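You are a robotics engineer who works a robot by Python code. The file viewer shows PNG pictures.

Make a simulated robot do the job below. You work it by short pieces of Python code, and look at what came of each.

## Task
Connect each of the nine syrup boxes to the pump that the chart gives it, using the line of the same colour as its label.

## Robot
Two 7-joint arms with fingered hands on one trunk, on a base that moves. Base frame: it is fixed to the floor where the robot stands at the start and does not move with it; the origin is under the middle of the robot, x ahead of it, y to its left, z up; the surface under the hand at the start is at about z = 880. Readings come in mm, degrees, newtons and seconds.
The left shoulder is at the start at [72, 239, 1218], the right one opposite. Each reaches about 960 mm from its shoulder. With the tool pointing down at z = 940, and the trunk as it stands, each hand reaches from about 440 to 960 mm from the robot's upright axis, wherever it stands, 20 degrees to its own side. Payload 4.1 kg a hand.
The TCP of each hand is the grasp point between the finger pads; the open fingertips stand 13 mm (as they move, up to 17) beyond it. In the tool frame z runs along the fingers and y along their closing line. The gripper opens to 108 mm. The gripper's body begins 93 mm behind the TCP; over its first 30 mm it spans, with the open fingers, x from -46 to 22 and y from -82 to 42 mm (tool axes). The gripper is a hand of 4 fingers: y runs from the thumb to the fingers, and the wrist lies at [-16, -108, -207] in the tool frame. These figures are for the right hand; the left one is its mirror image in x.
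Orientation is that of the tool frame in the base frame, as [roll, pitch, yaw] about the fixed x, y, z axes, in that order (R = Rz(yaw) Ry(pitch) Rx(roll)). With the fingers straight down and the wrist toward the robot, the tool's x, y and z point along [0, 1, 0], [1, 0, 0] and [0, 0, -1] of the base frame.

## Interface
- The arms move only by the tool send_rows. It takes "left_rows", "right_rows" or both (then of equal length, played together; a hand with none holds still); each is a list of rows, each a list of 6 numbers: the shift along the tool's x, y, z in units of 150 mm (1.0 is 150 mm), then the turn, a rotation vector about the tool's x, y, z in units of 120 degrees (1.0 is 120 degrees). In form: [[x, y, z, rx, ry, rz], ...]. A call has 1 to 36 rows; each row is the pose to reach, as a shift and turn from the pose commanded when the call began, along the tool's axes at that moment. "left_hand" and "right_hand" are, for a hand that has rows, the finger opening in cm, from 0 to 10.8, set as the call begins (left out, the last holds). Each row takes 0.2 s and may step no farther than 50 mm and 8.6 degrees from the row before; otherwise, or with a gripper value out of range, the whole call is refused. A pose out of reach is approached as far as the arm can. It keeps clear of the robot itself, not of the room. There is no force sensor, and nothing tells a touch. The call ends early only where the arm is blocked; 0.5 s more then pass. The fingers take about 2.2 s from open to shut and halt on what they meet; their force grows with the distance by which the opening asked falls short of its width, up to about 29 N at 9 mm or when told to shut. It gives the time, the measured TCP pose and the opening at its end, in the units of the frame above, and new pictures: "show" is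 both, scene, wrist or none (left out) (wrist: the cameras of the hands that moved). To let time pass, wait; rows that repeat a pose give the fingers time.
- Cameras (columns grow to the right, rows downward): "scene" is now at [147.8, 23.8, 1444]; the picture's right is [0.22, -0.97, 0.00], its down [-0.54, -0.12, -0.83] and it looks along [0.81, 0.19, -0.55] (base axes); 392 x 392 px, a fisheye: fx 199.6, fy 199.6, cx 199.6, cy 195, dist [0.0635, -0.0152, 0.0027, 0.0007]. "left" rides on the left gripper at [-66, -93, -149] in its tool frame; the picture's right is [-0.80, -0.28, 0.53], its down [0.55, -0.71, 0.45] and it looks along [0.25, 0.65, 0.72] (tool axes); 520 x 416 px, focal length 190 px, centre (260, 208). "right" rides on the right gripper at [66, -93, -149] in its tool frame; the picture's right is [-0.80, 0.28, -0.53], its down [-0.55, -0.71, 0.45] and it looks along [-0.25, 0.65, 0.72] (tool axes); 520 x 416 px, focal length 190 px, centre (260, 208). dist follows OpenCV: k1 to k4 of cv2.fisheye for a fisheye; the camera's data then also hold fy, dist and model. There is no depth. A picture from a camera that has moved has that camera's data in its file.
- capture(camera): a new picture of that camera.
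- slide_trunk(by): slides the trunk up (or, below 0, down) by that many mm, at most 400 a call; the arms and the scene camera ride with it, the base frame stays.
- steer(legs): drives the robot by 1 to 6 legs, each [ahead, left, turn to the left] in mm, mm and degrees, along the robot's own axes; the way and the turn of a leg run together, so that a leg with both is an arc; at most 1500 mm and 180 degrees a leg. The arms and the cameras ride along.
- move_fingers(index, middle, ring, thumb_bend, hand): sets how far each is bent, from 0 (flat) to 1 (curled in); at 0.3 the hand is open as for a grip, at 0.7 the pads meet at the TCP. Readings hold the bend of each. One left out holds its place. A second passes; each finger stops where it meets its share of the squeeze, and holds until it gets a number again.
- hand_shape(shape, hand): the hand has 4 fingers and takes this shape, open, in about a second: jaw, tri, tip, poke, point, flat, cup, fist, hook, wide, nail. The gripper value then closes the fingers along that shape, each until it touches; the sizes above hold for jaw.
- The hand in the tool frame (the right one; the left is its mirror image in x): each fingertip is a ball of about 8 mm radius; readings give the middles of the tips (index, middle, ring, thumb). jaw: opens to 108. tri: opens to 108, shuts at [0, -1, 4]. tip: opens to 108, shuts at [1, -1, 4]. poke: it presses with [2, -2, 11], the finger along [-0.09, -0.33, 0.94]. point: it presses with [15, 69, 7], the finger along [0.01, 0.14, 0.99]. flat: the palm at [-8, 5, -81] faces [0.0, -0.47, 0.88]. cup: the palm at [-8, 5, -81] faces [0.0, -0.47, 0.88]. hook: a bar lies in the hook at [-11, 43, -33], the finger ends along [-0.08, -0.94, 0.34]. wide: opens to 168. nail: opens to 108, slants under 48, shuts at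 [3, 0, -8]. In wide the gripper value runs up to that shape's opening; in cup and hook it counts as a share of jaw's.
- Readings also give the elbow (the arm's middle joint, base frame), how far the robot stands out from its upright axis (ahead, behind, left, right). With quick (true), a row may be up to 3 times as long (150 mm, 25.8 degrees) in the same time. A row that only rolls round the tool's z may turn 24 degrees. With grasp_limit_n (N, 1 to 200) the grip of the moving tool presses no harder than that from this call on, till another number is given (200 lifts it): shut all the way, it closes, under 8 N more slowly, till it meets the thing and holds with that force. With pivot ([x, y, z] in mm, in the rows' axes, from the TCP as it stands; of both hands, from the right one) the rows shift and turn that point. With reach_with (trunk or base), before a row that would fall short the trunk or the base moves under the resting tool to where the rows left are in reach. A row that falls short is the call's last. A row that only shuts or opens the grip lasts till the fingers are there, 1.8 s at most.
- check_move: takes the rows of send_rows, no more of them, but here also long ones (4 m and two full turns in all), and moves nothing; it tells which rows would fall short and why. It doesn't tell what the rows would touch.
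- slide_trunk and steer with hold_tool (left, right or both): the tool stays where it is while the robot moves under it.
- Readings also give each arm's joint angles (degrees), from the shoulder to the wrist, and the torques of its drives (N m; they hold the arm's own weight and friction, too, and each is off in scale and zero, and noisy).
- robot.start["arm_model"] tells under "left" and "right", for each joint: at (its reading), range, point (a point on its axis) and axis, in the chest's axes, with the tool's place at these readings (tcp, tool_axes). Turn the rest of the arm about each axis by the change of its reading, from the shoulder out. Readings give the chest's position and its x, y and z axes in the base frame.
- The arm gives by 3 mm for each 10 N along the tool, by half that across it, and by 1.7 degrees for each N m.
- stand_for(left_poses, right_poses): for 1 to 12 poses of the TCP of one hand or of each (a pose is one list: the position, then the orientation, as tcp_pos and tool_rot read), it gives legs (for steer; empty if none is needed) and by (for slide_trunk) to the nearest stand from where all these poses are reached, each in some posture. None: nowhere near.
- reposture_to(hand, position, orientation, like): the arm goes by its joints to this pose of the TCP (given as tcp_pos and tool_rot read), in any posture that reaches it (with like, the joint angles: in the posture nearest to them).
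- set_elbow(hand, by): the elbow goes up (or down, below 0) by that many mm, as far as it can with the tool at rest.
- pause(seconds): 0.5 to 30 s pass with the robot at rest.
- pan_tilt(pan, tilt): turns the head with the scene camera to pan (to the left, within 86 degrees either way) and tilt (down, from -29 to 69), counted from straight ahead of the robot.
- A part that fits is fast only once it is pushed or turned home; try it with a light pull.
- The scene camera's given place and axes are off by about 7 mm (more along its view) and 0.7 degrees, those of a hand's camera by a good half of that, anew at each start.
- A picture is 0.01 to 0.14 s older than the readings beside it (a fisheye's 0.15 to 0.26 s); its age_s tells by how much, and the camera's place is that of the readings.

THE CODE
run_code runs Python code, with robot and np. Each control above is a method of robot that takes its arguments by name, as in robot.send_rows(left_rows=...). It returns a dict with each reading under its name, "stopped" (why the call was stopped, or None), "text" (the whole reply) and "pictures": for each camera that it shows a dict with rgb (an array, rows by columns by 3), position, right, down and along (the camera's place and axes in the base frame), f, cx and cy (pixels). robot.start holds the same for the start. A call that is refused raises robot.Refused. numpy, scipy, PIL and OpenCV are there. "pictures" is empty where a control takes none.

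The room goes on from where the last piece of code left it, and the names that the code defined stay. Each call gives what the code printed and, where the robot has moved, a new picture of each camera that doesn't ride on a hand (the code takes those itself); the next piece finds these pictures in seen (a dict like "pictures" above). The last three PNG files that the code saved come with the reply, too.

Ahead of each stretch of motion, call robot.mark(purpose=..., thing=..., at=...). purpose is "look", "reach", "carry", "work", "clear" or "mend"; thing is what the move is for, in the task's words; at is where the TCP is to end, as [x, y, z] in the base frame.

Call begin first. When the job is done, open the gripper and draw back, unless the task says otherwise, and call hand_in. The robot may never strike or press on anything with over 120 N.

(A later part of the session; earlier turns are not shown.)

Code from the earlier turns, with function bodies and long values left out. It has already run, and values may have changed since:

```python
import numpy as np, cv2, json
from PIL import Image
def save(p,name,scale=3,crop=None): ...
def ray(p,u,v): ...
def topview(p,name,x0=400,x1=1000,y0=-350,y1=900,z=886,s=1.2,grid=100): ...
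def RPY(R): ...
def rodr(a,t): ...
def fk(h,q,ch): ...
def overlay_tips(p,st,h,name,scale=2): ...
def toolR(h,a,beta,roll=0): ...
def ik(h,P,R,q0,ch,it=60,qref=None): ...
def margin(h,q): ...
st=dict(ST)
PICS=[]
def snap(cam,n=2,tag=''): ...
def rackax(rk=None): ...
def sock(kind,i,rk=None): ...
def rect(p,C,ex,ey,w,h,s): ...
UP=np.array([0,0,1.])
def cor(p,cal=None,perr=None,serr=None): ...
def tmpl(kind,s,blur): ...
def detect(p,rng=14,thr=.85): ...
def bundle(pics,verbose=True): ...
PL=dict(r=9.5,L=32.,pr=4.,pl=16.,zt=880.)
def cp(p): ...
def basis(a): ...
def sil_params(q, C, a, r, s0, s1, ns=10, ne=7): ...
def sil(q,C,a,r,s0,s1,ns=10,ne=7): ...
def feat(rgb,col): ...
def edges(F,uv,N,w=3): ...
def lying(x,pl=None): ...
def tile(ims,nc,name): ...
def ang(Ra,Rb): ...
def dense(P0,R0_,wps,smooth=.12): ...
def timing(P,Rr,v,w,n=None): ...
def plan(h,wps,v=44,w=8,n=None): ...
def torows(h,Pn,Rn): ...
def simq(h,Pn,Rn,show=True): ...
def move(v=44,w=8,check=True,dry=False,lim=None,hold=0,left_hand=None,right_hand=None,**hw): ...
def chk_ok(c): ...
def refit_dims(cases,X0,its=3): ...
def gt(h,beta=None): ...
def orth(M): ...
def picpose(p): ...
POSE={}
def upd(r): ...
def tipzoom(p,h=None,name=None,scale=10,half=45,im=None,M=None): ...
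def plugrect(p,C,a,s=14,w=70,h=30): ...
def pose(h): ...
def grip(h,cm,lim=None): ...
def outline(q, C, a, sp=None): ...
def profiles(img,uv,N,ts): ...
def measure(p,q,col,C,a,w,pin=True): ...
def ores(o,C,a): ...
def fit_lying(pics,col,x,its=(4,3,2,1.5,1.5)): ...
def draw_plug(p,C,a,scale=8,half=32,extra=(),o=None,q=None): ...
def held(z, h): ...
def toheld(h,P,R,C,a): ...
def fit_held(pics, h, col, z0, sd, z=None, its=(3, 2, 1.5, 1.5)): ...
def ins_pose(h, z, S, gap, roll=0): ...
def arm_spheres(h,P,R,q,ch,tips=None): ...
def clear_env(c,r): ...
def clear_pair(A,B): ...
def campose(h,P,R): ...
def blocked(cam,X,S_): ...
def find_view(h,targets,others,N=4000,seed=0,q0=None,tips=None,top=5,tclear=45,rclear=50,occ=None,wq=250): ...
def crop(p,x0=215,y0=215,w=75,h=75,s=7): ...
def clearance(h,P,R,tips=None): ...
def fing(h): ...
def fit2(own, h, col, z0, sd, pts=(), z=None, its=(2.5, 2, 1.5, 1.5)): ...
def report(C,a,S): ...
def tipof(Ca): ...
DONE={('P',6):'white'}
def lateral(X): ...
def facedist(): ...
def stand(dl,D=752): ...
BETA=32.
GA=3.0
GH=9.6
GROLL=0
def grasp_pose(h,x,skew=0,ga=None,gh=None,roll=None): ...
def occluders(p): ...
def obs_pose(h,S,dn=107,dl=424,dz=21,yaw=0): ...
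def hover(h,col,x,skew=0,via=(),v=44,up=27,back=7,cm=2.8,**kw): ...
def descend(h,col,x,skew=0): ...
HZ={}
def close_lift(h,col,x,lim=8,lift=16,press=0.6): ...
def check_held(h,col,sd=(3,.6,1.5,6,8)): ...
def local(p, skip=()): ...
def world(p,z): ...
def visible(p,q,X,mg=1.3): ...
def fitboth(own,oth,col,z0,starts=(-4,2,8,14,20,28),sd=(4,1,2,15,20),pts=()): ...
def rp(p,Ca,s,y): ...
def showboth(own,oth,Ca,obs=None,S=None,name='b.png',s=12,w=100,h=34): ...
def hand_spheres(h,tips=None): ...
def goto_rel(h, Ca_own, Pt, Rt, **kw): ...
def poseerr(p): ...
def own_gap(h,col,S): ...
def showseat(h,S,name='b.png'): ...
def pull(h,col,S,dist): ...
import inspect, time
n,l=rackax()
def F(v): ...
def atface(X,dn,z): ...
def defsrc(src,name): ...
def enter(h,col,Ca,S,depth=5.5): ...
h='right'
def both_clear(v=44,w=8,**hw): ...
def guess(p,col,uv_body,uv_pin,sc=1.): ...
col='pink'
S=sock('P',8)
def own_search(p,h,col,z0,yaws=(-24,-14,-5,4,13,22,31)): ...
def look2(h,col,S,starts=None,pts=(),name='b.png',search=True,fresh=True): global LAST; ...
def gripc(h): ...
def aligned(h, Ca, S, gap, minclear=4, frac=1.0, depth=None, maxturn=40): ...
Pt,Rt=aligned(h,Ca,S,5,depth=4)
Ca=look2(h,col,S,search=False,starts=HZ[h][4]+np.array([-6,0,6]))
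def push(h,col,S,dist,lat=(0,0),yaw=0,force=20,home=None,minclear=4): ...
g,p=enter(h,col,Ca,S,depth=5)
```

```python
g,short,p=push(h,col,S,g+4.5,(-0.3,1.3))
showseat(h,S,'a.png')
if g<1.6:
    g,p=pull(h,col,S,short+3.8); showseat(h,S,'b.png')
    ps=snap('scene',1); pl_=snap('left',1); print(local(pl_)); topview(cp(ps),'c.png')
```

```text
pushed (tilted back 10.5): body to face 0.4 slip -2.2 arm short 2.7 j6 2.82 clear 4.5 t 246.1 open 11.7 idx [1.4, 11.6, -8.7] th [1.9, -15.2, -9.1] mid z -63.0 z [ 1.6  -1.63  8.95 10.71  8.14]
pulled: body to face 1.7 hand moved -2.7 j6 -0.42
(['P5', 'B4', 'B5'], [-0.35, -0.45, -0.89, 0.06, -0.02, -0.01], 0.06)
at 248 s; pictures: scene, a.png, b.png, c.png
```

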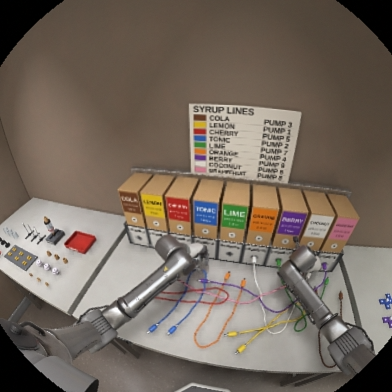

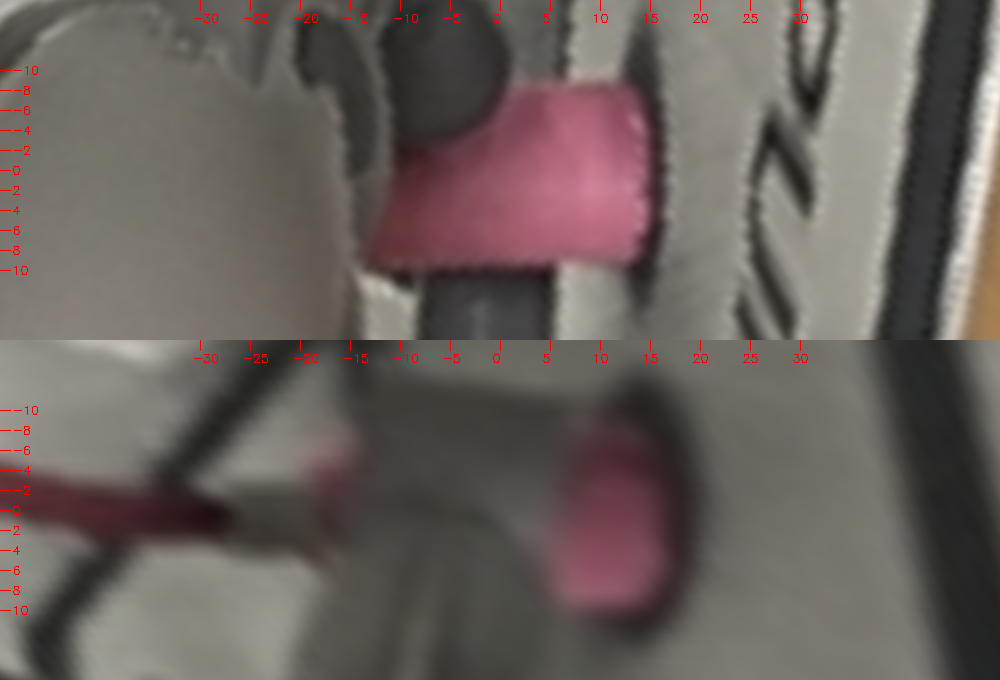

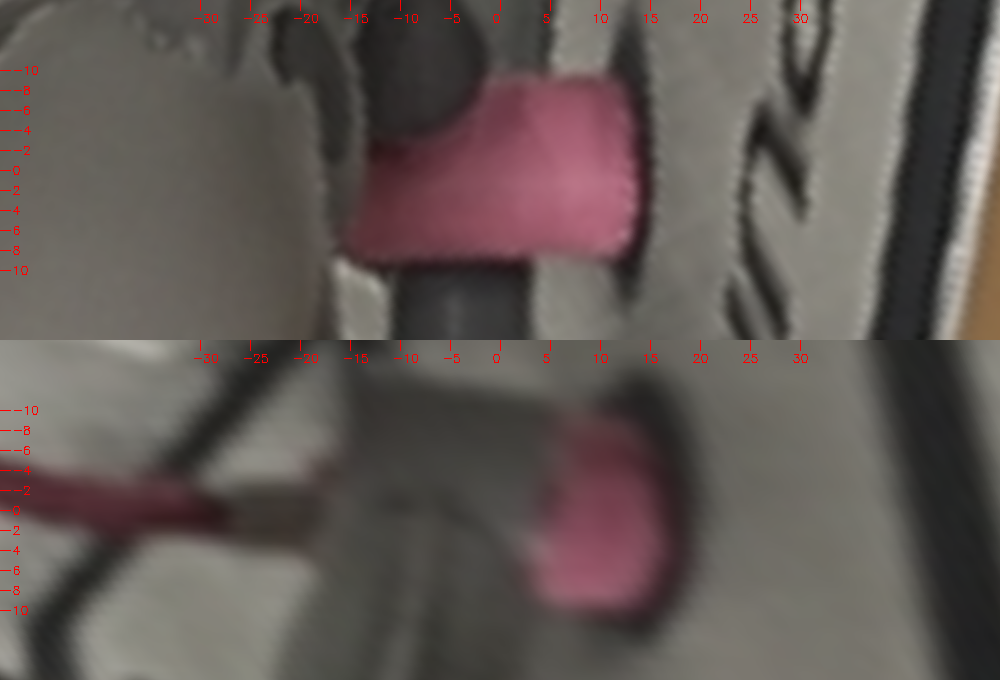

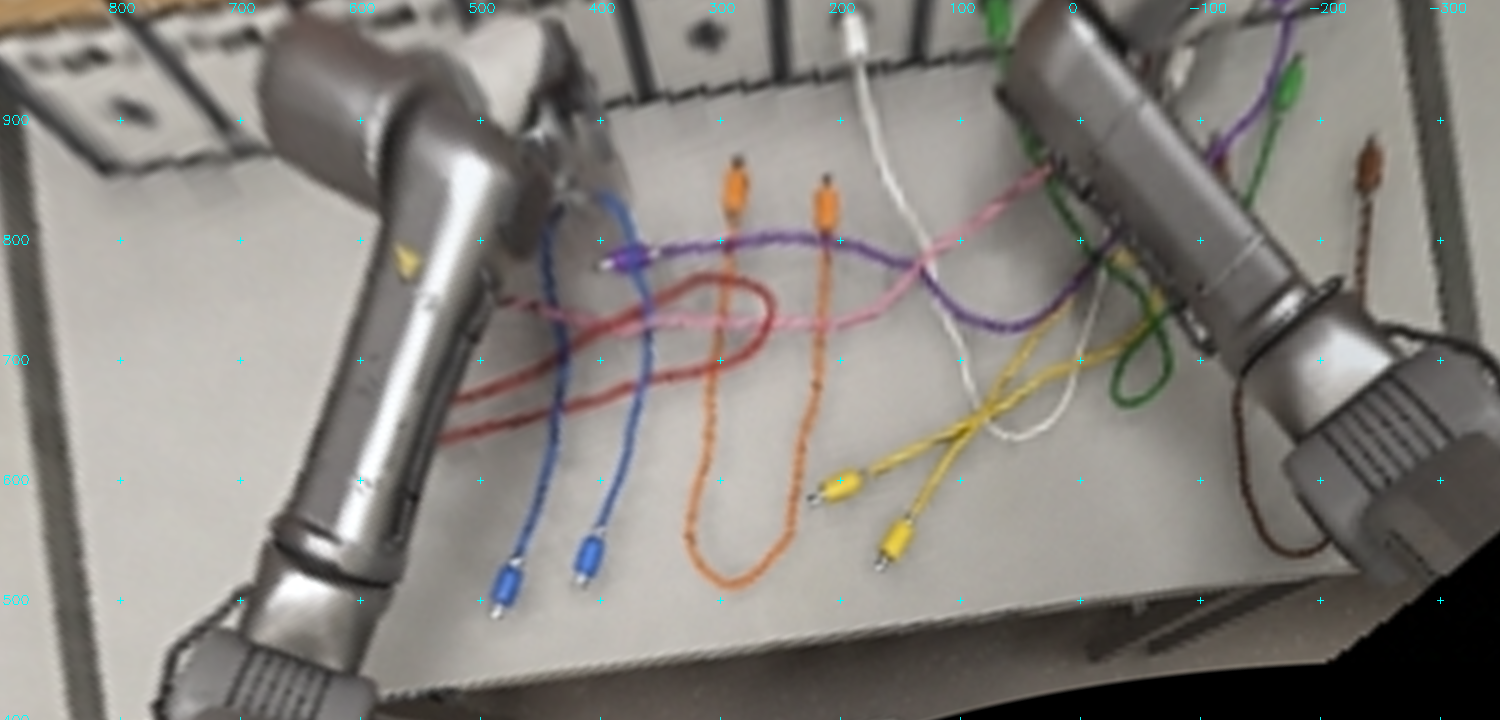

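```python
DONE[('P',8)]='pink'
def plugs_clear(h,P,R,tips=None):
    n,l=rackax(); c,r=hand_spheres(h,tips); c=P+c@R.T; out={}
    for k in DONE:
        pts=np.array([sock(*k)-n*t for t in (8,14,20,26,32,37,41)]); d=clear_pair((c,r),(pts,np.array([9,9,9,9,6,4,4.])))
        if d<40: out[k[0]+str(k[1])]=round(float(d),1)
    return out
TIPS=np.array([[1.5,20.5,-7.8],[-9,-3.7,-51],[-27,-8,-60],[0.8,-21.5,-9]])
pw=snap('right',1); local(pw)
old=[p for p in PICS if p['tag']=='own green' and p['cam']=='right'][0]
xw,e,obs=fit_lying([old],'white',[939,-82,-5]); print(xw,e)
xw,e,obs=fit_lying([pl_],'white',xw); print(xw,e)
for sk in (-8,0,8,15):
  for ro in (0,6,12):
    Pg,Rg=grasp_pose('right',xw,sk,roll=ro)
    print(sk,ro,[float(v) for v in clearance('right',Pg,Rg,TIPS)],[plugs_clear('right',Pg+UP*dz-n*dn,Rg,TIPS) for dz,dn in ((0,0),(25,12),(50,30))])
save(pw,'a.png',2); tile([crop(pl_,420,30,100,80,9)],1,'b.png')
```

```text
[935.12 -79.91 -10.13] 0.3809470103456783
[942.29 -78.52 -22.55] 0.20637016530144728
-8 0 [-15.0, -0.5] [{'P7': 37.2, 'P8': -5.4}, {'P8': -11.1}, {'P8': -8.1}]
-8 6 [-10.0, -2.6] [{'P8': -8.2}, {'P8': -14.8}, {'P8': -4.3}]
-8 12 [1.1, -4.7] [{'P8': -10.2}, {'P8': -12.4}, {'P8': 0.2}]
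0 0 [-7.5, -0.5] [{'P8': -4.5}, {'P9': 37.9, 'P8': -9.8}, {'P8': -3.4}]
0 6 [1.1, -2.6] [{'P8': -6.2}, {'P9': 39.1, 'P8': -13.3}, {'P8': -0.8}]
0 12 [10.0, -4.7] [{'P8': -9.6}, {'P8': -11.4}, {'P8': 2.9}]
8 0 [6.1, -0.5] [{'P9': 36.6, 'P8': -1.2}, {'P9': 32.7, 'P8': -6.0}, {'P8': 2.6}]
8 6 [12.5, -2.6] [{'P9': 37.2, 'P8': -4.7}, {'P9': 33.9, 'P8': -7.4}, {'P8': 4.4}]
8 12 [17.7, -4.7] [{'P9': 38.0, 'P8': -6.4}, {'P9': 35.6, 'P8': -6.2}, {'P8': 7.2}]
15 0 [18.3, -0.5] [{'P9': 32.3, 'P8': 1.3}, {'P9': 28.5, 'P8': -1.3}, {'P9': 39.8, 'P8': 8.2}]
15 6 [22.7, -2.6] [{'P9': 32.8, 'P8': -1.5}, {'P9': 29.7, 'P8': -2.2}, {'P9': 38.8, 'P8': 9.5}]
15 12 [23.1, -4.7] [{'P9': 31.8, 'P8': -2.3}, {'P9': 31.5, 'P8': -2.2}, {'P9': 38.4, 'P8': 11.7}]
at 248 s; pictures: a.png, b.png
```

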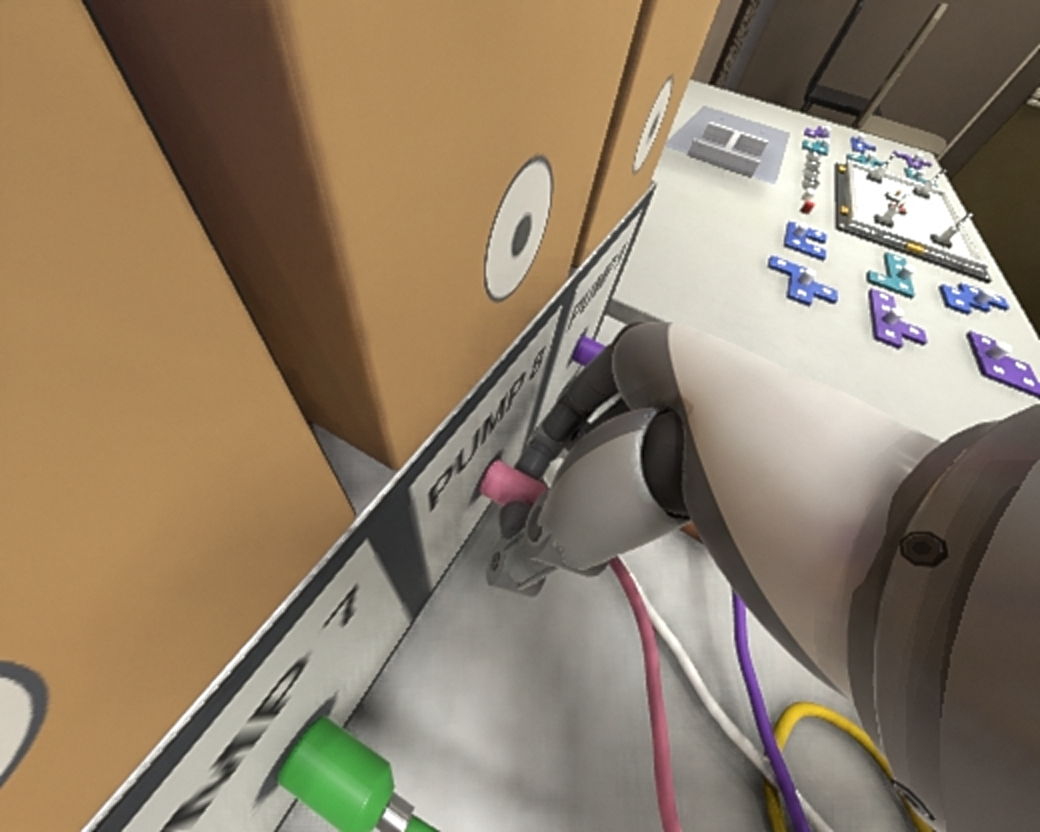

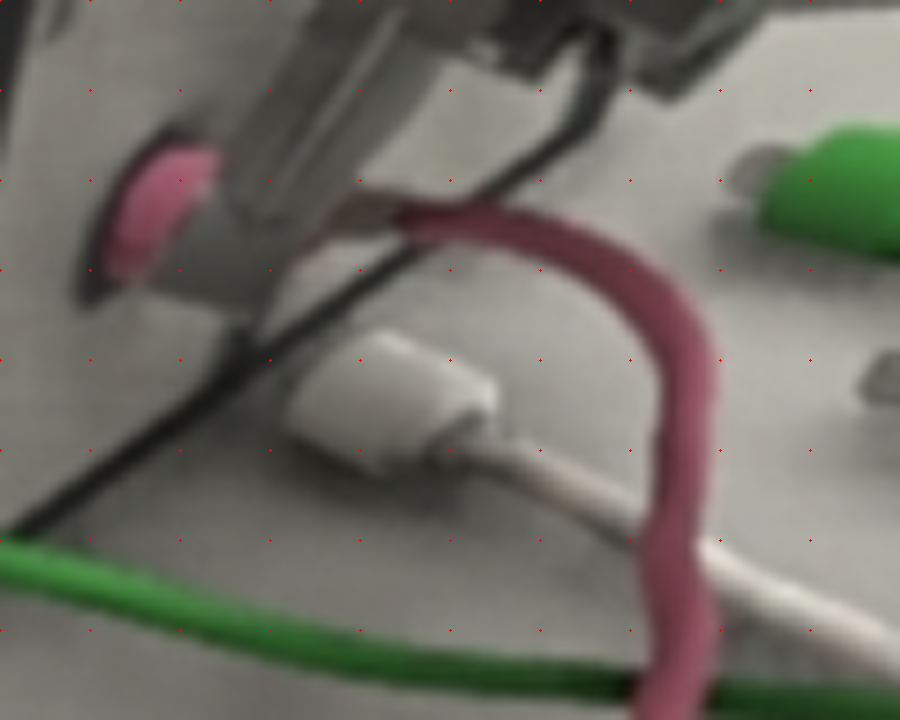

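```python
h='right'; col='white'; P,R=pose(h); P1=P-n*20+UP*28
robot.mark(purpose='clear',thing='pink line, pump 8',at=F(P1))
grip('right',2.7)
Rg=toolR(h,n,38,0); P2=np.array([908,-90,962.])
robot.mark(purpose='reach',thing='white line, plug for the coconut box',at=[938,-80,880])
Po,Ro=obs_pose('left',sock('B',8))
move(right=[(P1,R),(P1*.5+P2*.5+UP*6,Rg),(P2,Rg)],left=[(Po,Ro)],v=24)
p=snap(h,1,'over white'); print(local(p)); xw,e,obs=fit_lying([p],'white',[939,-80,-15],its=(6,4,3,2,1.5,1.5)); print(xw,e)
tile([draw_plug(p,*lying(xw),7,50,o=obs[0])],1,'a.png'); save(p,'b.png',2)
```

```text
right opening 28.7 tips [[1.0, 20.3, -7.6], [-9.0, -4.8, -53.0], [-27.3, -7.9, -60.6], [0.2, -22.3, -9.3]] t 249.2
right at [907.15 -88.01 961.47] off [-0.85  1.99 -0.53] 0.4 deg open 28.1 q [ 19  23 -30  84 -21 -83 138] elbow z 1098.4
left at [ 808.09  376.73 1081.84] off [ 0.1  -0.49  1.42] 0.2 deg open 27.4 q [ 27  22 -24 110  30 -80  32] elbow z 1121.1
(['B8', 'B9'], [-0.72, -1.08, -0.24, 0.01, -0.05, 0.04], 0.04)
[942.57 -79.93 -22.68] 0.1660287122214145
at 251 s; pictures: scene, a.png, b.png
```

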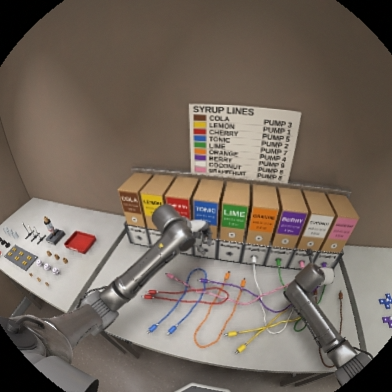

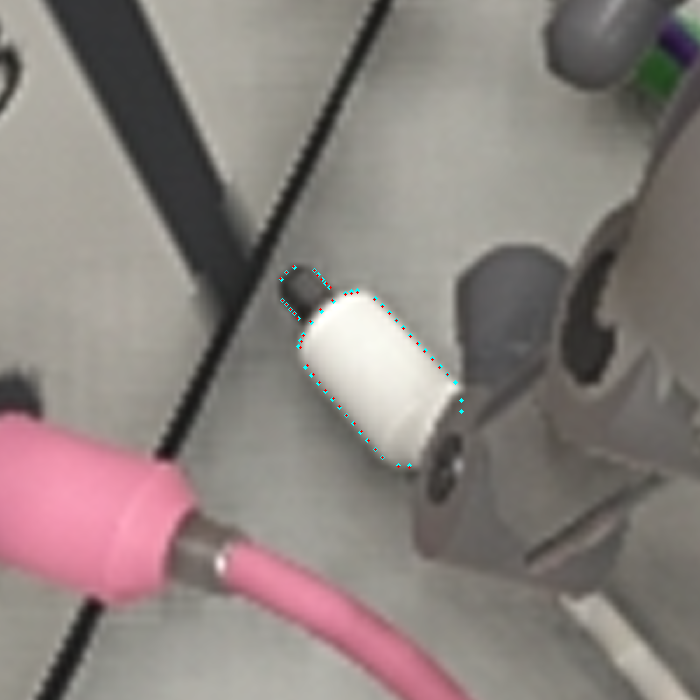

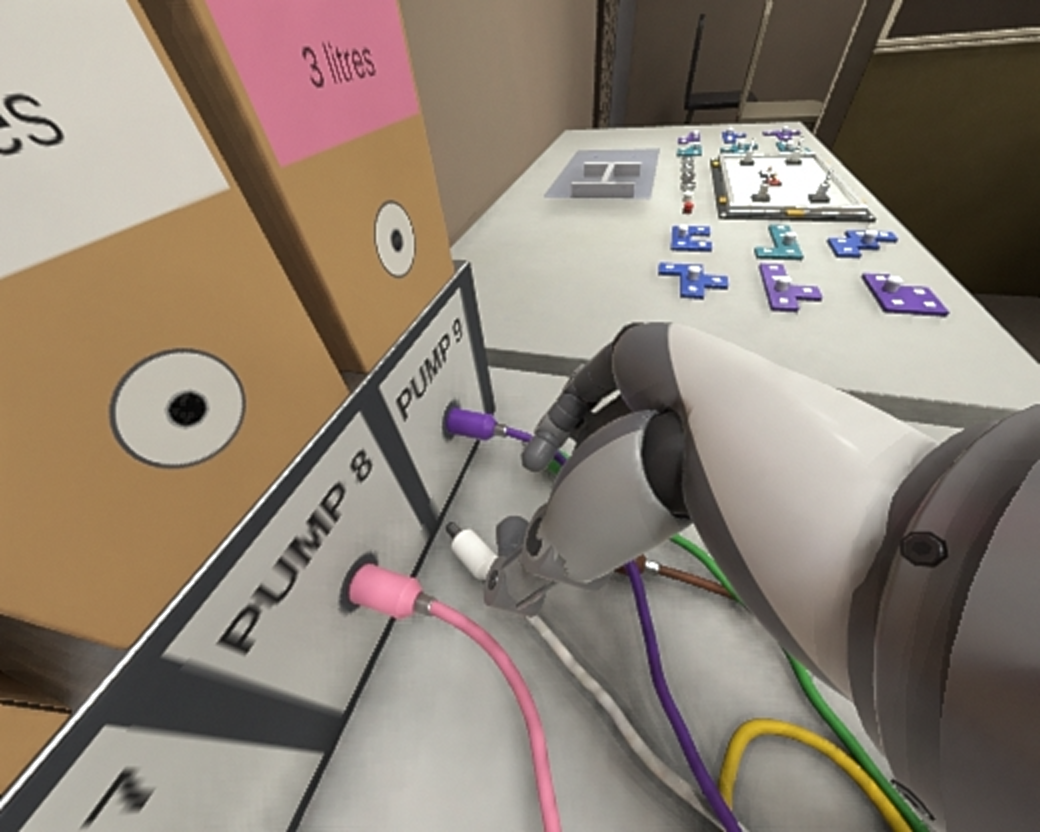

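```python
src=inspect.getsource(hand_spheres).replace("    return np.array([np.array(c)*m","    if nail: S_+=[(tp[3]+np.array([-1,-27,-8.]),9.5),(tp[3]+np.array([-1,-25,-22.]),11)]\n    return np.array([np.array(c)*m"); defsrc(src,'hand_spheres')
def grasp_pose(h,x,skew=0,ga=None,gh=None,roll=None,beta=None):
    beta=BETA if beta is None else beta
    C,a=lying(x); a2=lying([0,0,x[2]+skew])[1]; R=toolR(h,a2,beta,GROLL if roll is None else roll); at,ut=gt(h)
    tips=R@(-2.7*at+(GH if gh is None else gh)*ut)
    return C-a*((GA if ga is None else ga)+2.7)-tips,R
print(toolR('right',[1,0,0],32)@(-2.7*gt('right')[0]+9.6*gt('right')[1]))
for be in (32,38,44):
  for sk in (16,22,28):
    Pg,Rg=grasp_pose('right',xw,sk,beta=be); a2=lying([0,0,xw[2]+sk])[1]
    print(be,sk,Pg.round(),[float(v) for v in clearance('right',Pg,Rg,TIPS)],[plugs_clear('right',Pg+UP*dz-a2*dn-l*dl,Rg,TIPS) for dz,dn,dl in ((0,0,0),(12,6,0),(24,18,2),(50,36,8))])
q=cp(p); qo=cp(pl_)
for (u,v),(u2,v2) in [((470,622),(420+520/9,30+228/9)),((520,690),(420+660/9,30+310/9)),((545,800),(420+672/9,30+600/9))]: print(ray(q,u/2,v/2))
```

```text
[-2.7  0.   9.6]
32 16 [940. -78. 880.] [19.7, -0.5] [{'P9': 30.6, 'P8': 1.4}, {'P9': 30.7, 'P8': -0.2}, {'P9': 32.3, 'P8': 4.8}, {'P8': 13.5}]
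32 22 [940. -78. 880.] [28.0, -0.5] [{'P9': 27.3, 'P8': 4.4}, {'P9': 26.4, 'P8': 4.3}, {'P9': 27.8, 'P8': 9.3}, {'P9': 37.4, 'P8': 18.9}]
32 28 [940. -77. 880.] [30.9, -0.5] [{'P9': 24.2, 'P8': 7.9}, {'P9': 22.3, 'P8': 8.8}, {'P9': 23.5, 'P8': 14.0}, {'P9': 31.9, 'P8': 24.3}]
38 16 [941. -78. 880.] [23.6, -0.5] [{'P9': 33.3, 'P8': 5.7}, {'P9': 32.3, 'P8': 3.9}, {'P9': 33.3, 'P8': 7.2}, {'P8': 13.8}]
38 22 [941. -78. 880.] [28.4, -0.5] [{'P9': 29.7, 'P8': 8.8}, {'P9': 28.8, 'P8': 8.2}, {'P9': 28.7, 'P8': 11.7}, {'P9': 38.2, 'P8': 19.2}]
38 28 [941. -77. 880.] [30.7, -0.5] [{'P9': 26.5, 'P8': 12.3}, {'P9': 24.4, 'P8': 12.0}, {'P9': 24.4, 'P8': 16.1}, {'P9': 32.7, 'P8': 24.6}]
44 16 [942. -78. 880.] [23.9, -3.2] [{'P9': 36.1, 'P8': 10.2}, {'P9': 33.2, 'P8': 7.9}, {'P9': 34.3, 'P8': 9.6}, {'P8': 14.0}]
44 22 [942. -78. 880.] [28.3, -3.2] [{'P9': 32.3, 'P8': 13.3}, {'P9': 30.3, 'P8': 11.6}, {'P9': 29.7, 'P8': 13.8}, {'P9': 39.0, 'P8': 19.4}]
44 28 [942. -77. 880.] [30.5, -3.2] [{'P9': 28.9, 'P8': 16.7}, {'P9': 26.7, 'P8': 14.6}, {'P9': 25.3, 'P8': 17.0}, {'P9': 33.5, 'P8': 24.9}]
[ 0.28 -0.17 -0.95]
[ 0.13 -0.1  -0.99]
[ 0.02  0.03 -1.  ]
at 251 s; pictures: none, as the robot has not moved
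```

```python
x=xw; Pg,Rg=grasp_pose(h,x,22,beta=38); a2=lying([0,0,x[2]+22])[1]
wp=[(Pg+UP*48-a2*34-l*6,Rg),(Pg+UP*25-a2*14-l*1,Rg)]
move(right=wp,v=16,right_hand=2.9)
p=snap(h,1,'over white'); x2,e,obs=fit_lying([p],col,x); print(x2,e); x=x2; i0=draw_plug(p,*lying(x),8,45,o=obs[0])
Pg,Rg=grasp_pose(h,x,22,beta=38)
move(right=[(Pg+UP*12-a2*3,Rg),(Pg,Rg)],v=11)
p=snap(h,1,'at white'); x2,e,obs=fit_lying([p],col,x); z=toheld(h,*pose(h),*lying(x2)); print(x2,e,z,clearance(h,*pose(h)),plugs_clear(h,*pose(h))); x=x2
tile([i0,draw_plug(p,*lying(x),8,45,o=obs[0])],2,'a.png'); pl_=snap('left',1); tile([crop(pl_,400,70,120,100,7)],1,'b.png')
```

```text
right at [925.04 -79.06 908.48] off [-2.09 -0.45  3.55] 1.2 deg open 30.4 q [ 24  18 -31  67 -24 -79 147] elbow z 1102.0
[941.85 -79.23 -22.56] 0.13964521446984413
right at [944.83 -78.82 881.45] off [ 4.56 -1.74  1.52] 0.8 deg open 27.8 q [ 28  15 -32  55 -24 -75 152] elbow z 1109.3
[942.92 -81.82 -23.17] 0.25447172219485437 [-1.01  3.07  7.89 22.   -6.2 ] (np.float64(24.7), np.float64(1.2)) {'P9': 26.4, 'P8': 5.0}
at 254 s; pictures: scene, a.png, b.png
```

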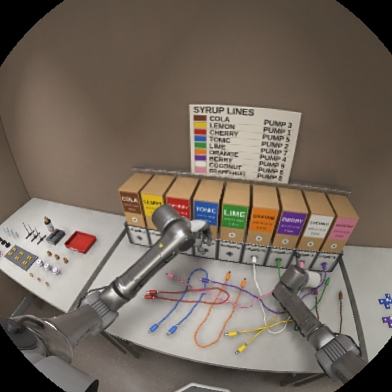

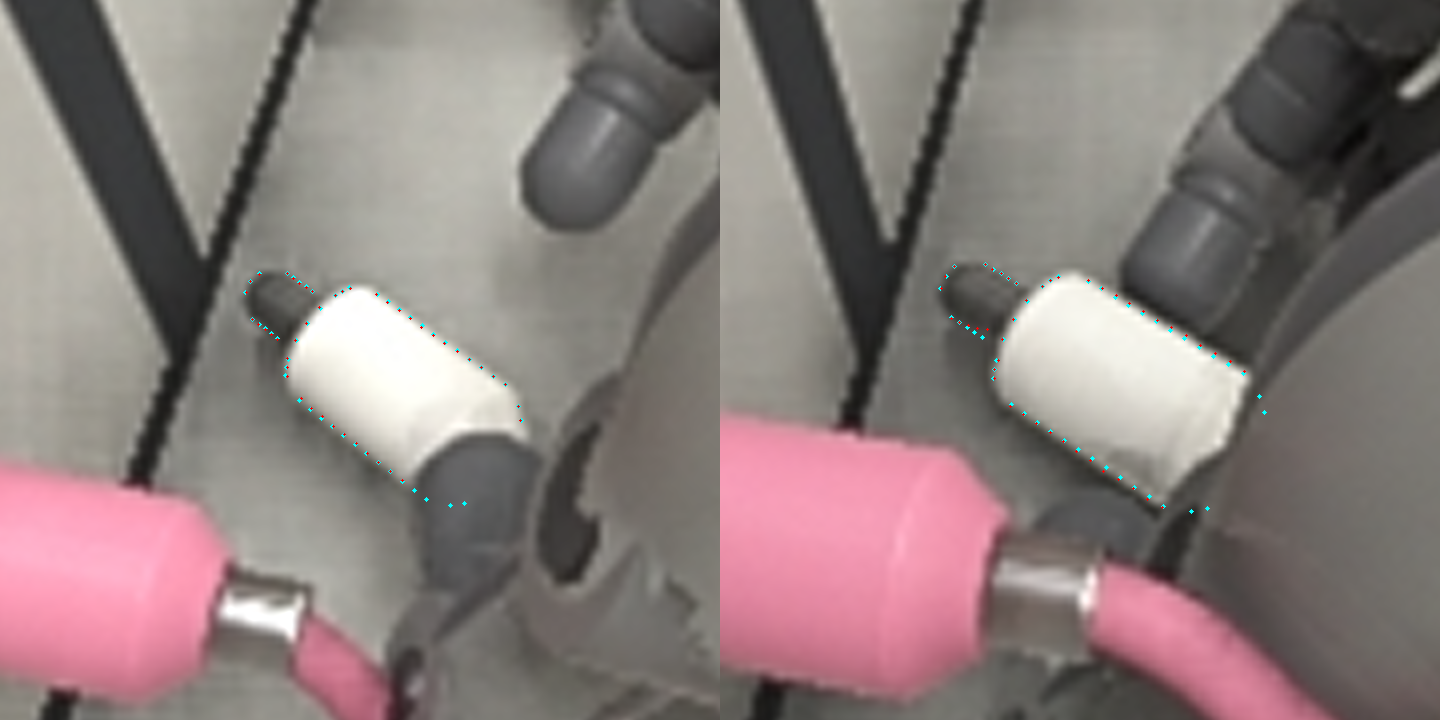

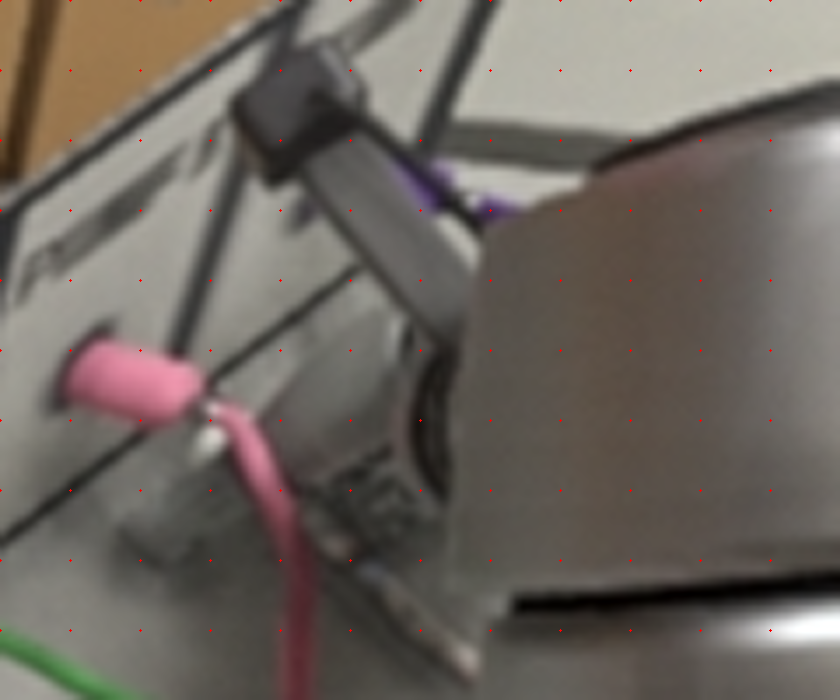

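```python
def close_lift(h,col,x,lim=8,lift=16,zt=880.6,ga=3.,away=None):
    P_,R_=pose(h); z_pre=toheld(h,P_,R_,*lying(x)); at,ut=gt(h)
    d=R_@(at*np.clip(z_pre[0]-ga,-4,4)*(abs(z_pre[0]-ga)>1.5)+np.array([0,1.,0])*np.clip(z_pre[1]+.5,-4,4)*(abs(z_pre[1]+.5)>1.2)); d[2]=np.clip(zt-P_[2],-2.5,1.)
    upd(robot.send_rows(**{h+'_rows':torows(h,[P_+d]*6,[R_]*6),h+'_hand':0,'grasp_limit_n':5})); print(pose(h)[0],fing(h))
    p0=snap(h,1,'grip '+col); z_pre=toheld(h,*pose(h),*lying(x))
    zg,e,obs,Ca=fit_held([p0],h,col,z_pre,np.array([3,1.5,.7,9,1]),its=(4,3,2,1.5,1.5)); print('lay',z_pre,'gripped',zg,'%.2f'%e); i0=draw_plug(p0,*Ca,8,34,o=obs[0],q=obs[0]['q'])
    if st[h+'_opening']<12.8: print('BAD GRIP'); return [i0,i0]
    P_,R_=pose(h); move(**{h:[(P_+[0,0,lift]+(0 if away is None else away),R_)],h+'_hand':0},v=8,lim=lim); print(fing(h))
    p=snap(h,1,'lifted '+col); z,e,obs,Ca=fit_held([p],h,col,zg,np.array([3,.6,1.5,8,3]),its=(4,3,2,1.5,1.5)); print('lifted',z,'%.2f'%e); HZ[h]=z
    return [i0,draw_plug(p,*Ca,8,34,o=obs[0],q=obs[0]['q'])]
ims=close_lift(h,col,x,ga=2.,away=-a2*14-l*3)
tile(ims,2,'a.png')
```

```text
[941.83 -79.65 880.09] t 256.2 open 17.8 idx [1.3, 15.1, -8.2] th [1.7, -17.7, -9.8] mid z -59.7
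lay [ 2.07  2.19  8.93 21.87 -6.06] gripped [ 0.48 -0.02  8.88 15.89 -6.48] 0.22
right at [927.4  -83.6  892.52] off [-0.83 -1.14 -3.57] 0.3 deg open 16.1 q [ 25  16 -31  63 -25 -78 150] elbow z 1101.8
t 257.4 open 16.1 idx [2.8, 15.5, -6.6] th [1.2, -15.0, -8.7] mid z -59.7
lifted [ 0.93 -0.02  8.96 14.8  -6.72] 0.17
at 257 s; pictures: scene, a.png
```

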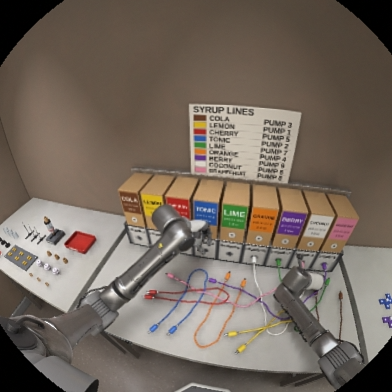

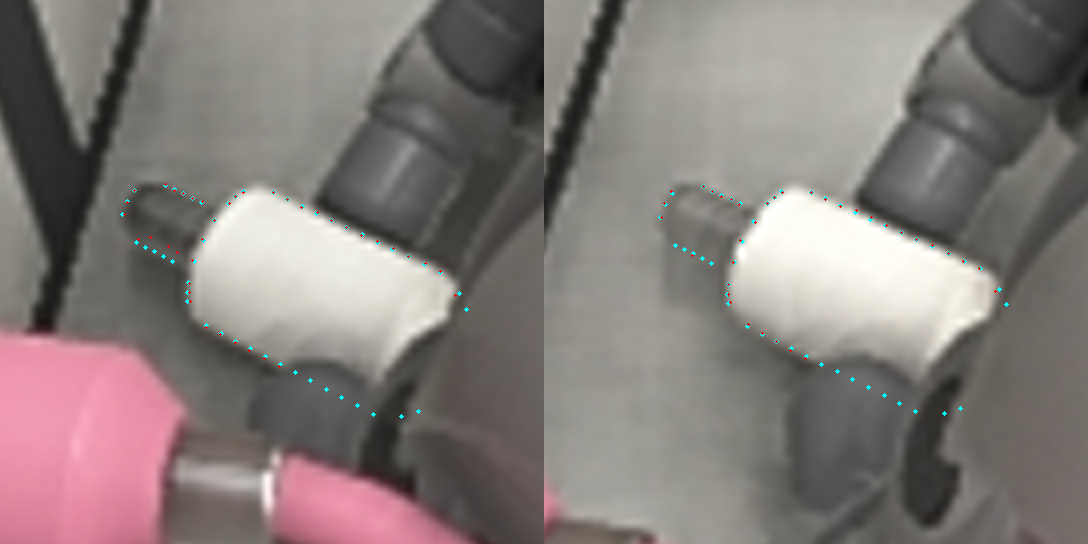

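```python
S=sock('B',8); z=HZ[h].copy(); z[3]=5
Pi,Ri=ins_pose(h,z,S,16,90); print(Pi,RPY(Ri),clearance(h,Pi,Ri))
P,R=pose(h)
wp=[(P+UP*30-a2*22-l*6,R),(atface(P-l*4,105,965),toolR(h,n,38,15)),(atface(S-l*15,100,1030),toolR(h,n,38,70)),(Pi-n*18,Ri),(Pi,Ri)]
o=both_clear(right=wp,v=22)
move(right=wp,v=22,dry=True)
```

```text
[ 925.93  -25.69 1059.36] [-87.12  -4.06 -31.19] (np.float64(35.8), np.float64(125.8))
arms, rack, table, plugs: [[263, 268, 293, 317, 337, 352, 357, 357, 357, 357, 357, 357, 357, 357, 357, 357], [49, 62, 76, 90, 99, 98, 98, 97, 96, 96, 95, 92, 78, 62, 43, 36], [21, 38, 54, 69, 82, 88, 93, 96, 100, 104, 109, 114, 121, 126, 126, 126], [15, 19, 35, 57, 68, 71, 74, 78, 82, 86, 89, 87, 78, 74, 72, 70]]
16 rows every row is in reach
right fingertips at the last pose, as now bent (base frame): [[926.0, -31.0, 1044.0], [887.0, -71.0, 1060.0], [867.0, -68.0, 1060.0], [921.0, -32.0, 1075.0]]
0 [920.77 -85.37 901.9 ] [ 22.24  10.69 -20.08  64.   -34.13 -76.22 142.14] 0 0 elbow [ 467.6   -75.93 1084.82]
3 [882.74 -93.24 951.96] [ 13.94   2.71  -1.77  86.88 -31.22 -73.87 116.48] 0 0 elbow [ 409.16  -46.48 1059.77]
6 [872.35 -83.06 985.45] [ 14.83   3.03   7.34  98.93  -6.8  -83.07 107.95] 0 0 elbow [ 415.97  -52.17 1062.02]
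9 [ 872.34  -67.17 1012.7 ] [ 16.55   6.98  13.83 102.22  18.15 -90.92 113.49] 0 0 elbow [ 431.79  -78.83 1068.93]
12 [ 887.15  -45.06 1042.17] [ 16.4   14.    15.02  99.52  45.17 -86.8  123.28] 0 0 elbow [ 438.09 -125.06 1078.23]
15 [ 925.93  -25.69 1059.36] [ 19.6   18.28  12.59  91.05  58.88 -77.69 124.63] 0 0 elbow [ 462.23 -145.61 1094.62]
at 257 s; pictures: scene
```

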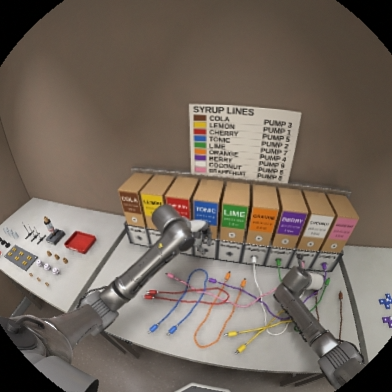

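```python
robot.mark(purpose='carry',thing='white line to the coconut box',at=F(Pi))
move(right=wp,v=22,right_hand=0,lim=14); print(fing(h))
Ca=look2(h,col,S)
Image.fromarray(np.vstack([cv2.resize(q_['rgb'],None,fx=2,fy=2,interpolation=cv2.INTER_CUBIC) for q_ in LAST]).astype(np.uint8)).save('a.png')
```

```text
right at [ 925.42  -26.12 1058.48] off [-0.51 -0.43 -0.88] 0.2 deg open 12.2 q [ 19  19  12  92  60 -77 125] elbow z 1097.3
t 261.8 open 12.2 idx [3.4, 12.3, -8.1] th [0.0, -13.7, -9.0] mid z -64.1
still moving
(['B7', 'B8', 'B9'], [-0.25, 0.52, 0.29, -0.04, 0.0, -0.02], 0.08) (['P1', 'P2', 'P3', 'P5', 'B5', 'B6', 'B7', 'B8'], [-0.08, -0.86, -1.15, 0.02, -0.08, -0.08], 0.11)
own 19.7 [ 1.31 -1.05  8.51  0.33 -6.17]
  score 70.9 [19.7 26.2] [  3.23  -0.25   7.41 -10.53  11.1 ]
  score 70.1 [18.7 26.3] [  3.22  -0.24   7.46 -10.62  11.05]
  score 48.4 [21.8 13.5] [ 2.9  -0.7   7.92 -6.27  4.75]
pin end: gap 16.3 left -6.7 up 6.9 | yaw -18.1 pitch 15.3
at 267 s; pictures: scene, b.png, a.png
```

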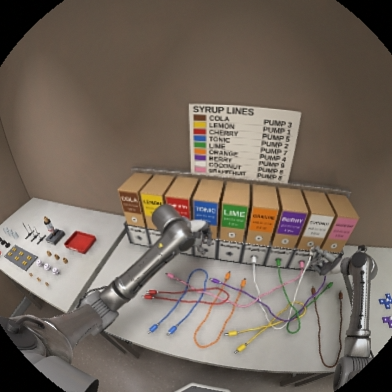

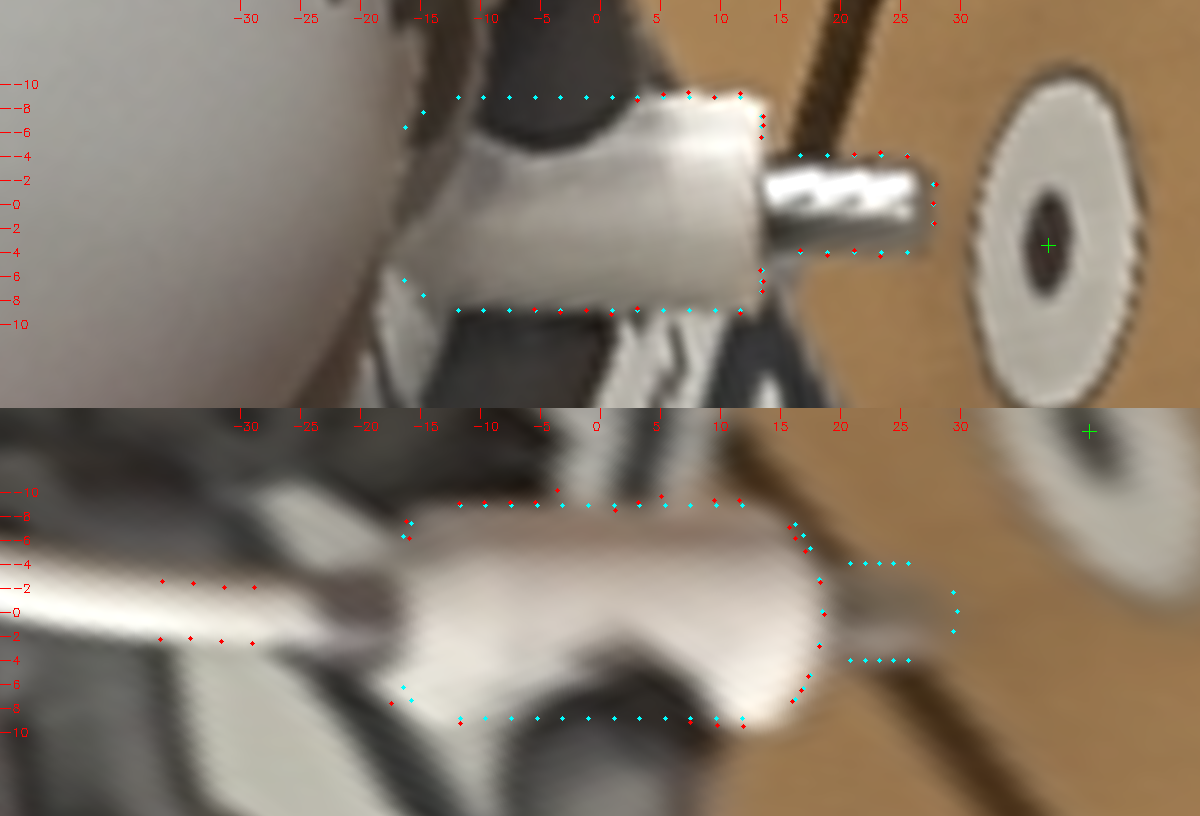

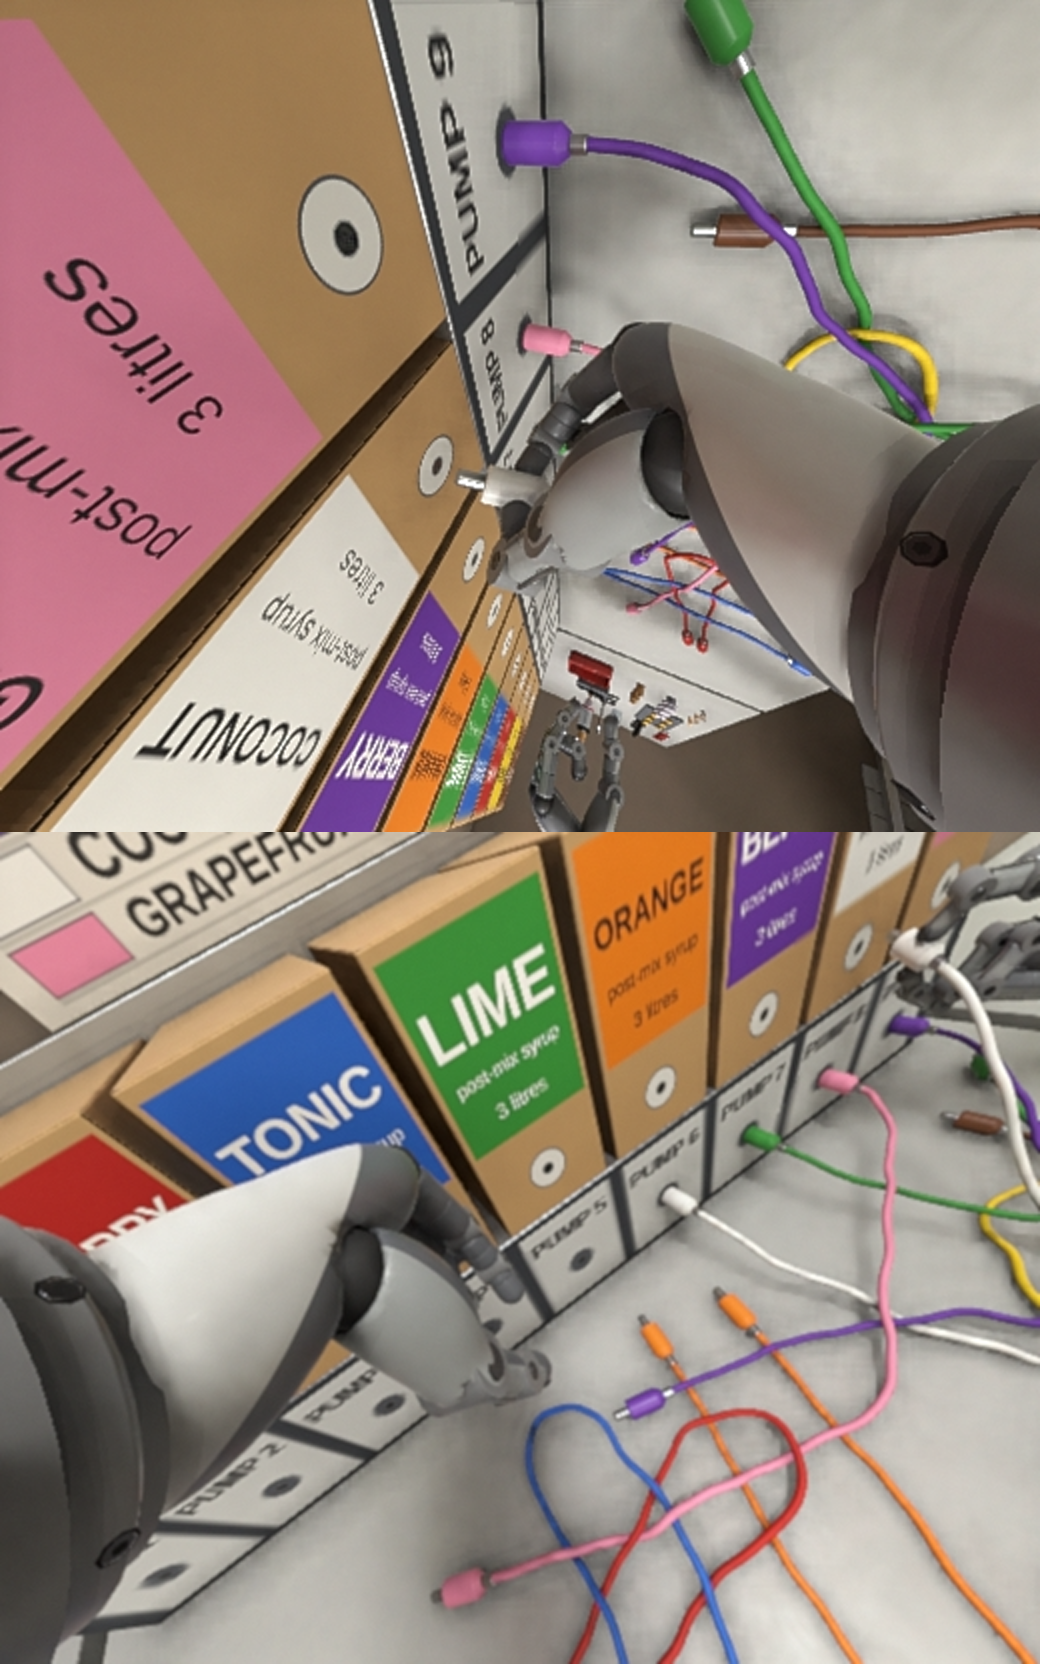

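```python
POSE[h]=poseerr(LAST[0])
for d in (4,15.9):
    Pt,Rt=aligned(h,Ca,S,6,depth=d); print(d,Pt,RPY(Rt))
    c_,r_=hand_spheres(h); ra,ta=clear_env(Pt+c_@Rt.T,r_); i=np.argsort(ra)[:4]; print(c_[i].round(),ra[i].round(1))
```

```text
left tipped by 6.5, clearance 4.5
4 [ 931.98  -23.61 1059.81] [-94.65   9.17 -20.25]
[[  68.  -98. -154.]
 [  -2.  -38.  -17.]
 [  -1.  -41.  -17.]
 [  -2.  -38.  -17.]] [14.6 28.2 28.3 29.2]
left tipped by 11.0, clearance 5.3
15.9 [ 932.55  -21.09 1059.77] [-94.61   9.1  -24.74]
[[  68.  -98. -154.]
 [  -2.  -38.  -17.]
 [  -1.  -41.  -17.]
 [  -2.  -38.  -17.]] [27.1 28.5 28.6 29.5]
at 267 s; pictures: none, as the robot has not moved
```

```python
POSE[h]=poseerr(LAST[0]); Pt,Rt=aligned(h,Ca,S,6.5,depth=4,minclear=6)
move(right=[(Pt,Rt)],v=6,w=5)
Ca=look2(h,col,S,search=False,starts=HZ[h][4]+np.array([-6,0,6]))
```

```text
left tipped by 7.0, clearance 6.0
right at [ 932.12  -22.42 1062.04] off [0.58 0.97 2.23] 0.2 deg open 11.7 q [ 30  25   9  78  68 -92 127] elbow z 1144.6
still moving
0 (['P1', 'P2', 'P3', 'P5', 'B5', 'B6', 'B7', 'B8'], [-0.18, -0.8, -1.14, 0.03, -0.07, -0.08], 0.13)
  score 78.2 [16.7 31. ] [  1.91   0.12   6.82 -12.41  22.37]
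  score 78.2 [16.7 31. ] [  1.91   0.12   6.82 -12.41  22.37]
  score 49.2 [18.9 15.9] [ 1.9  -1.57  9.42 -4.02 10.07]
pin end: gap 8.4 left -3.7 up 2.9 | yaw -17.9 pitch 1.5
at 278 s; pictures: scene, b.png
```

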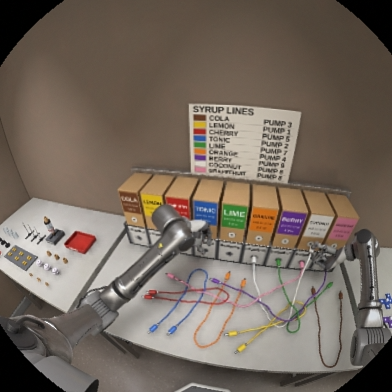

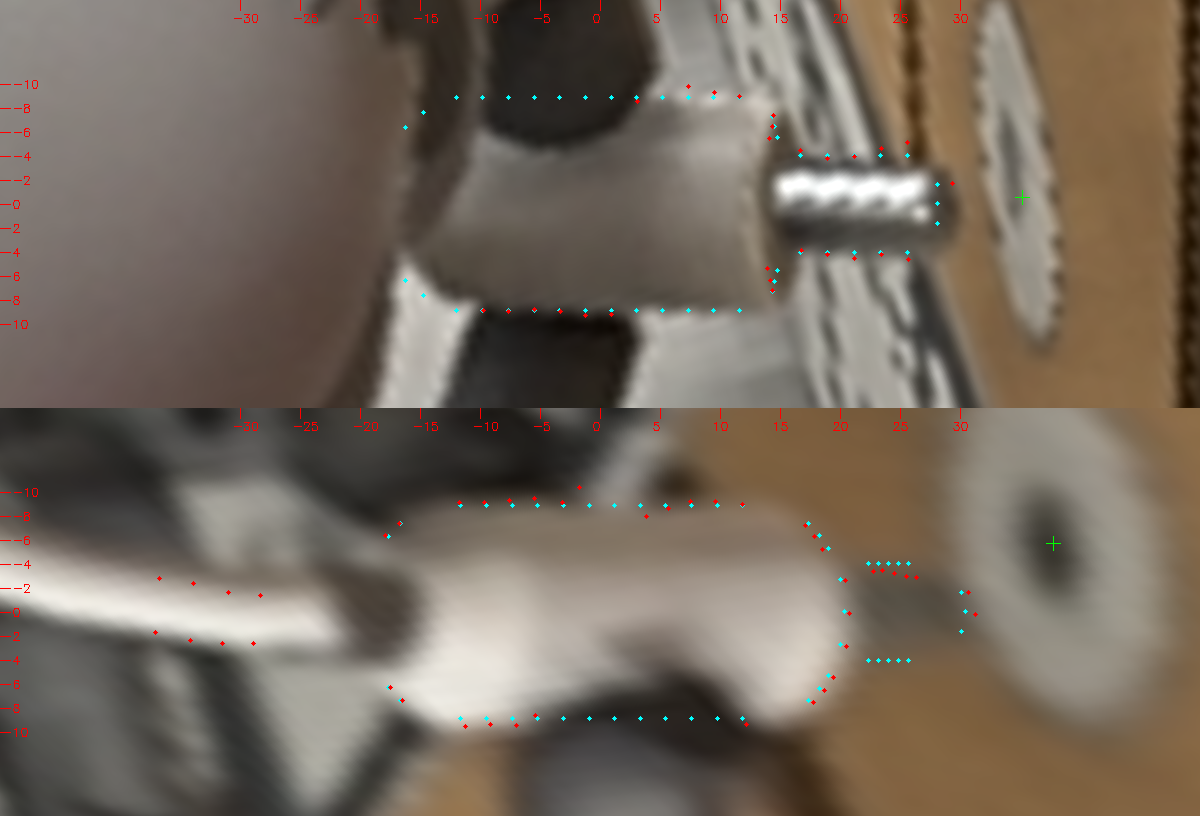

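```python
robot.mark(purpose='work',thing='white plug into the coconut box',at=F(S-n*20))
g,p=enter(h,col,Ca,S,depth=5)
showseat(h,S,'b.png')
```

```text
entered: body to face 8.1 (free would be 9.4), slip 3.2, hand off [-2.03  0.07 -1.71] t 280.1 open 10.5 idx [3.1, 12.2, -8.1] th [0.6, -12.8, -9.3] mid z -63.5 z [  5.48   0.25   5.47 -10.64   3.9 ]
at 281 s; pictures: scene, b.png
```

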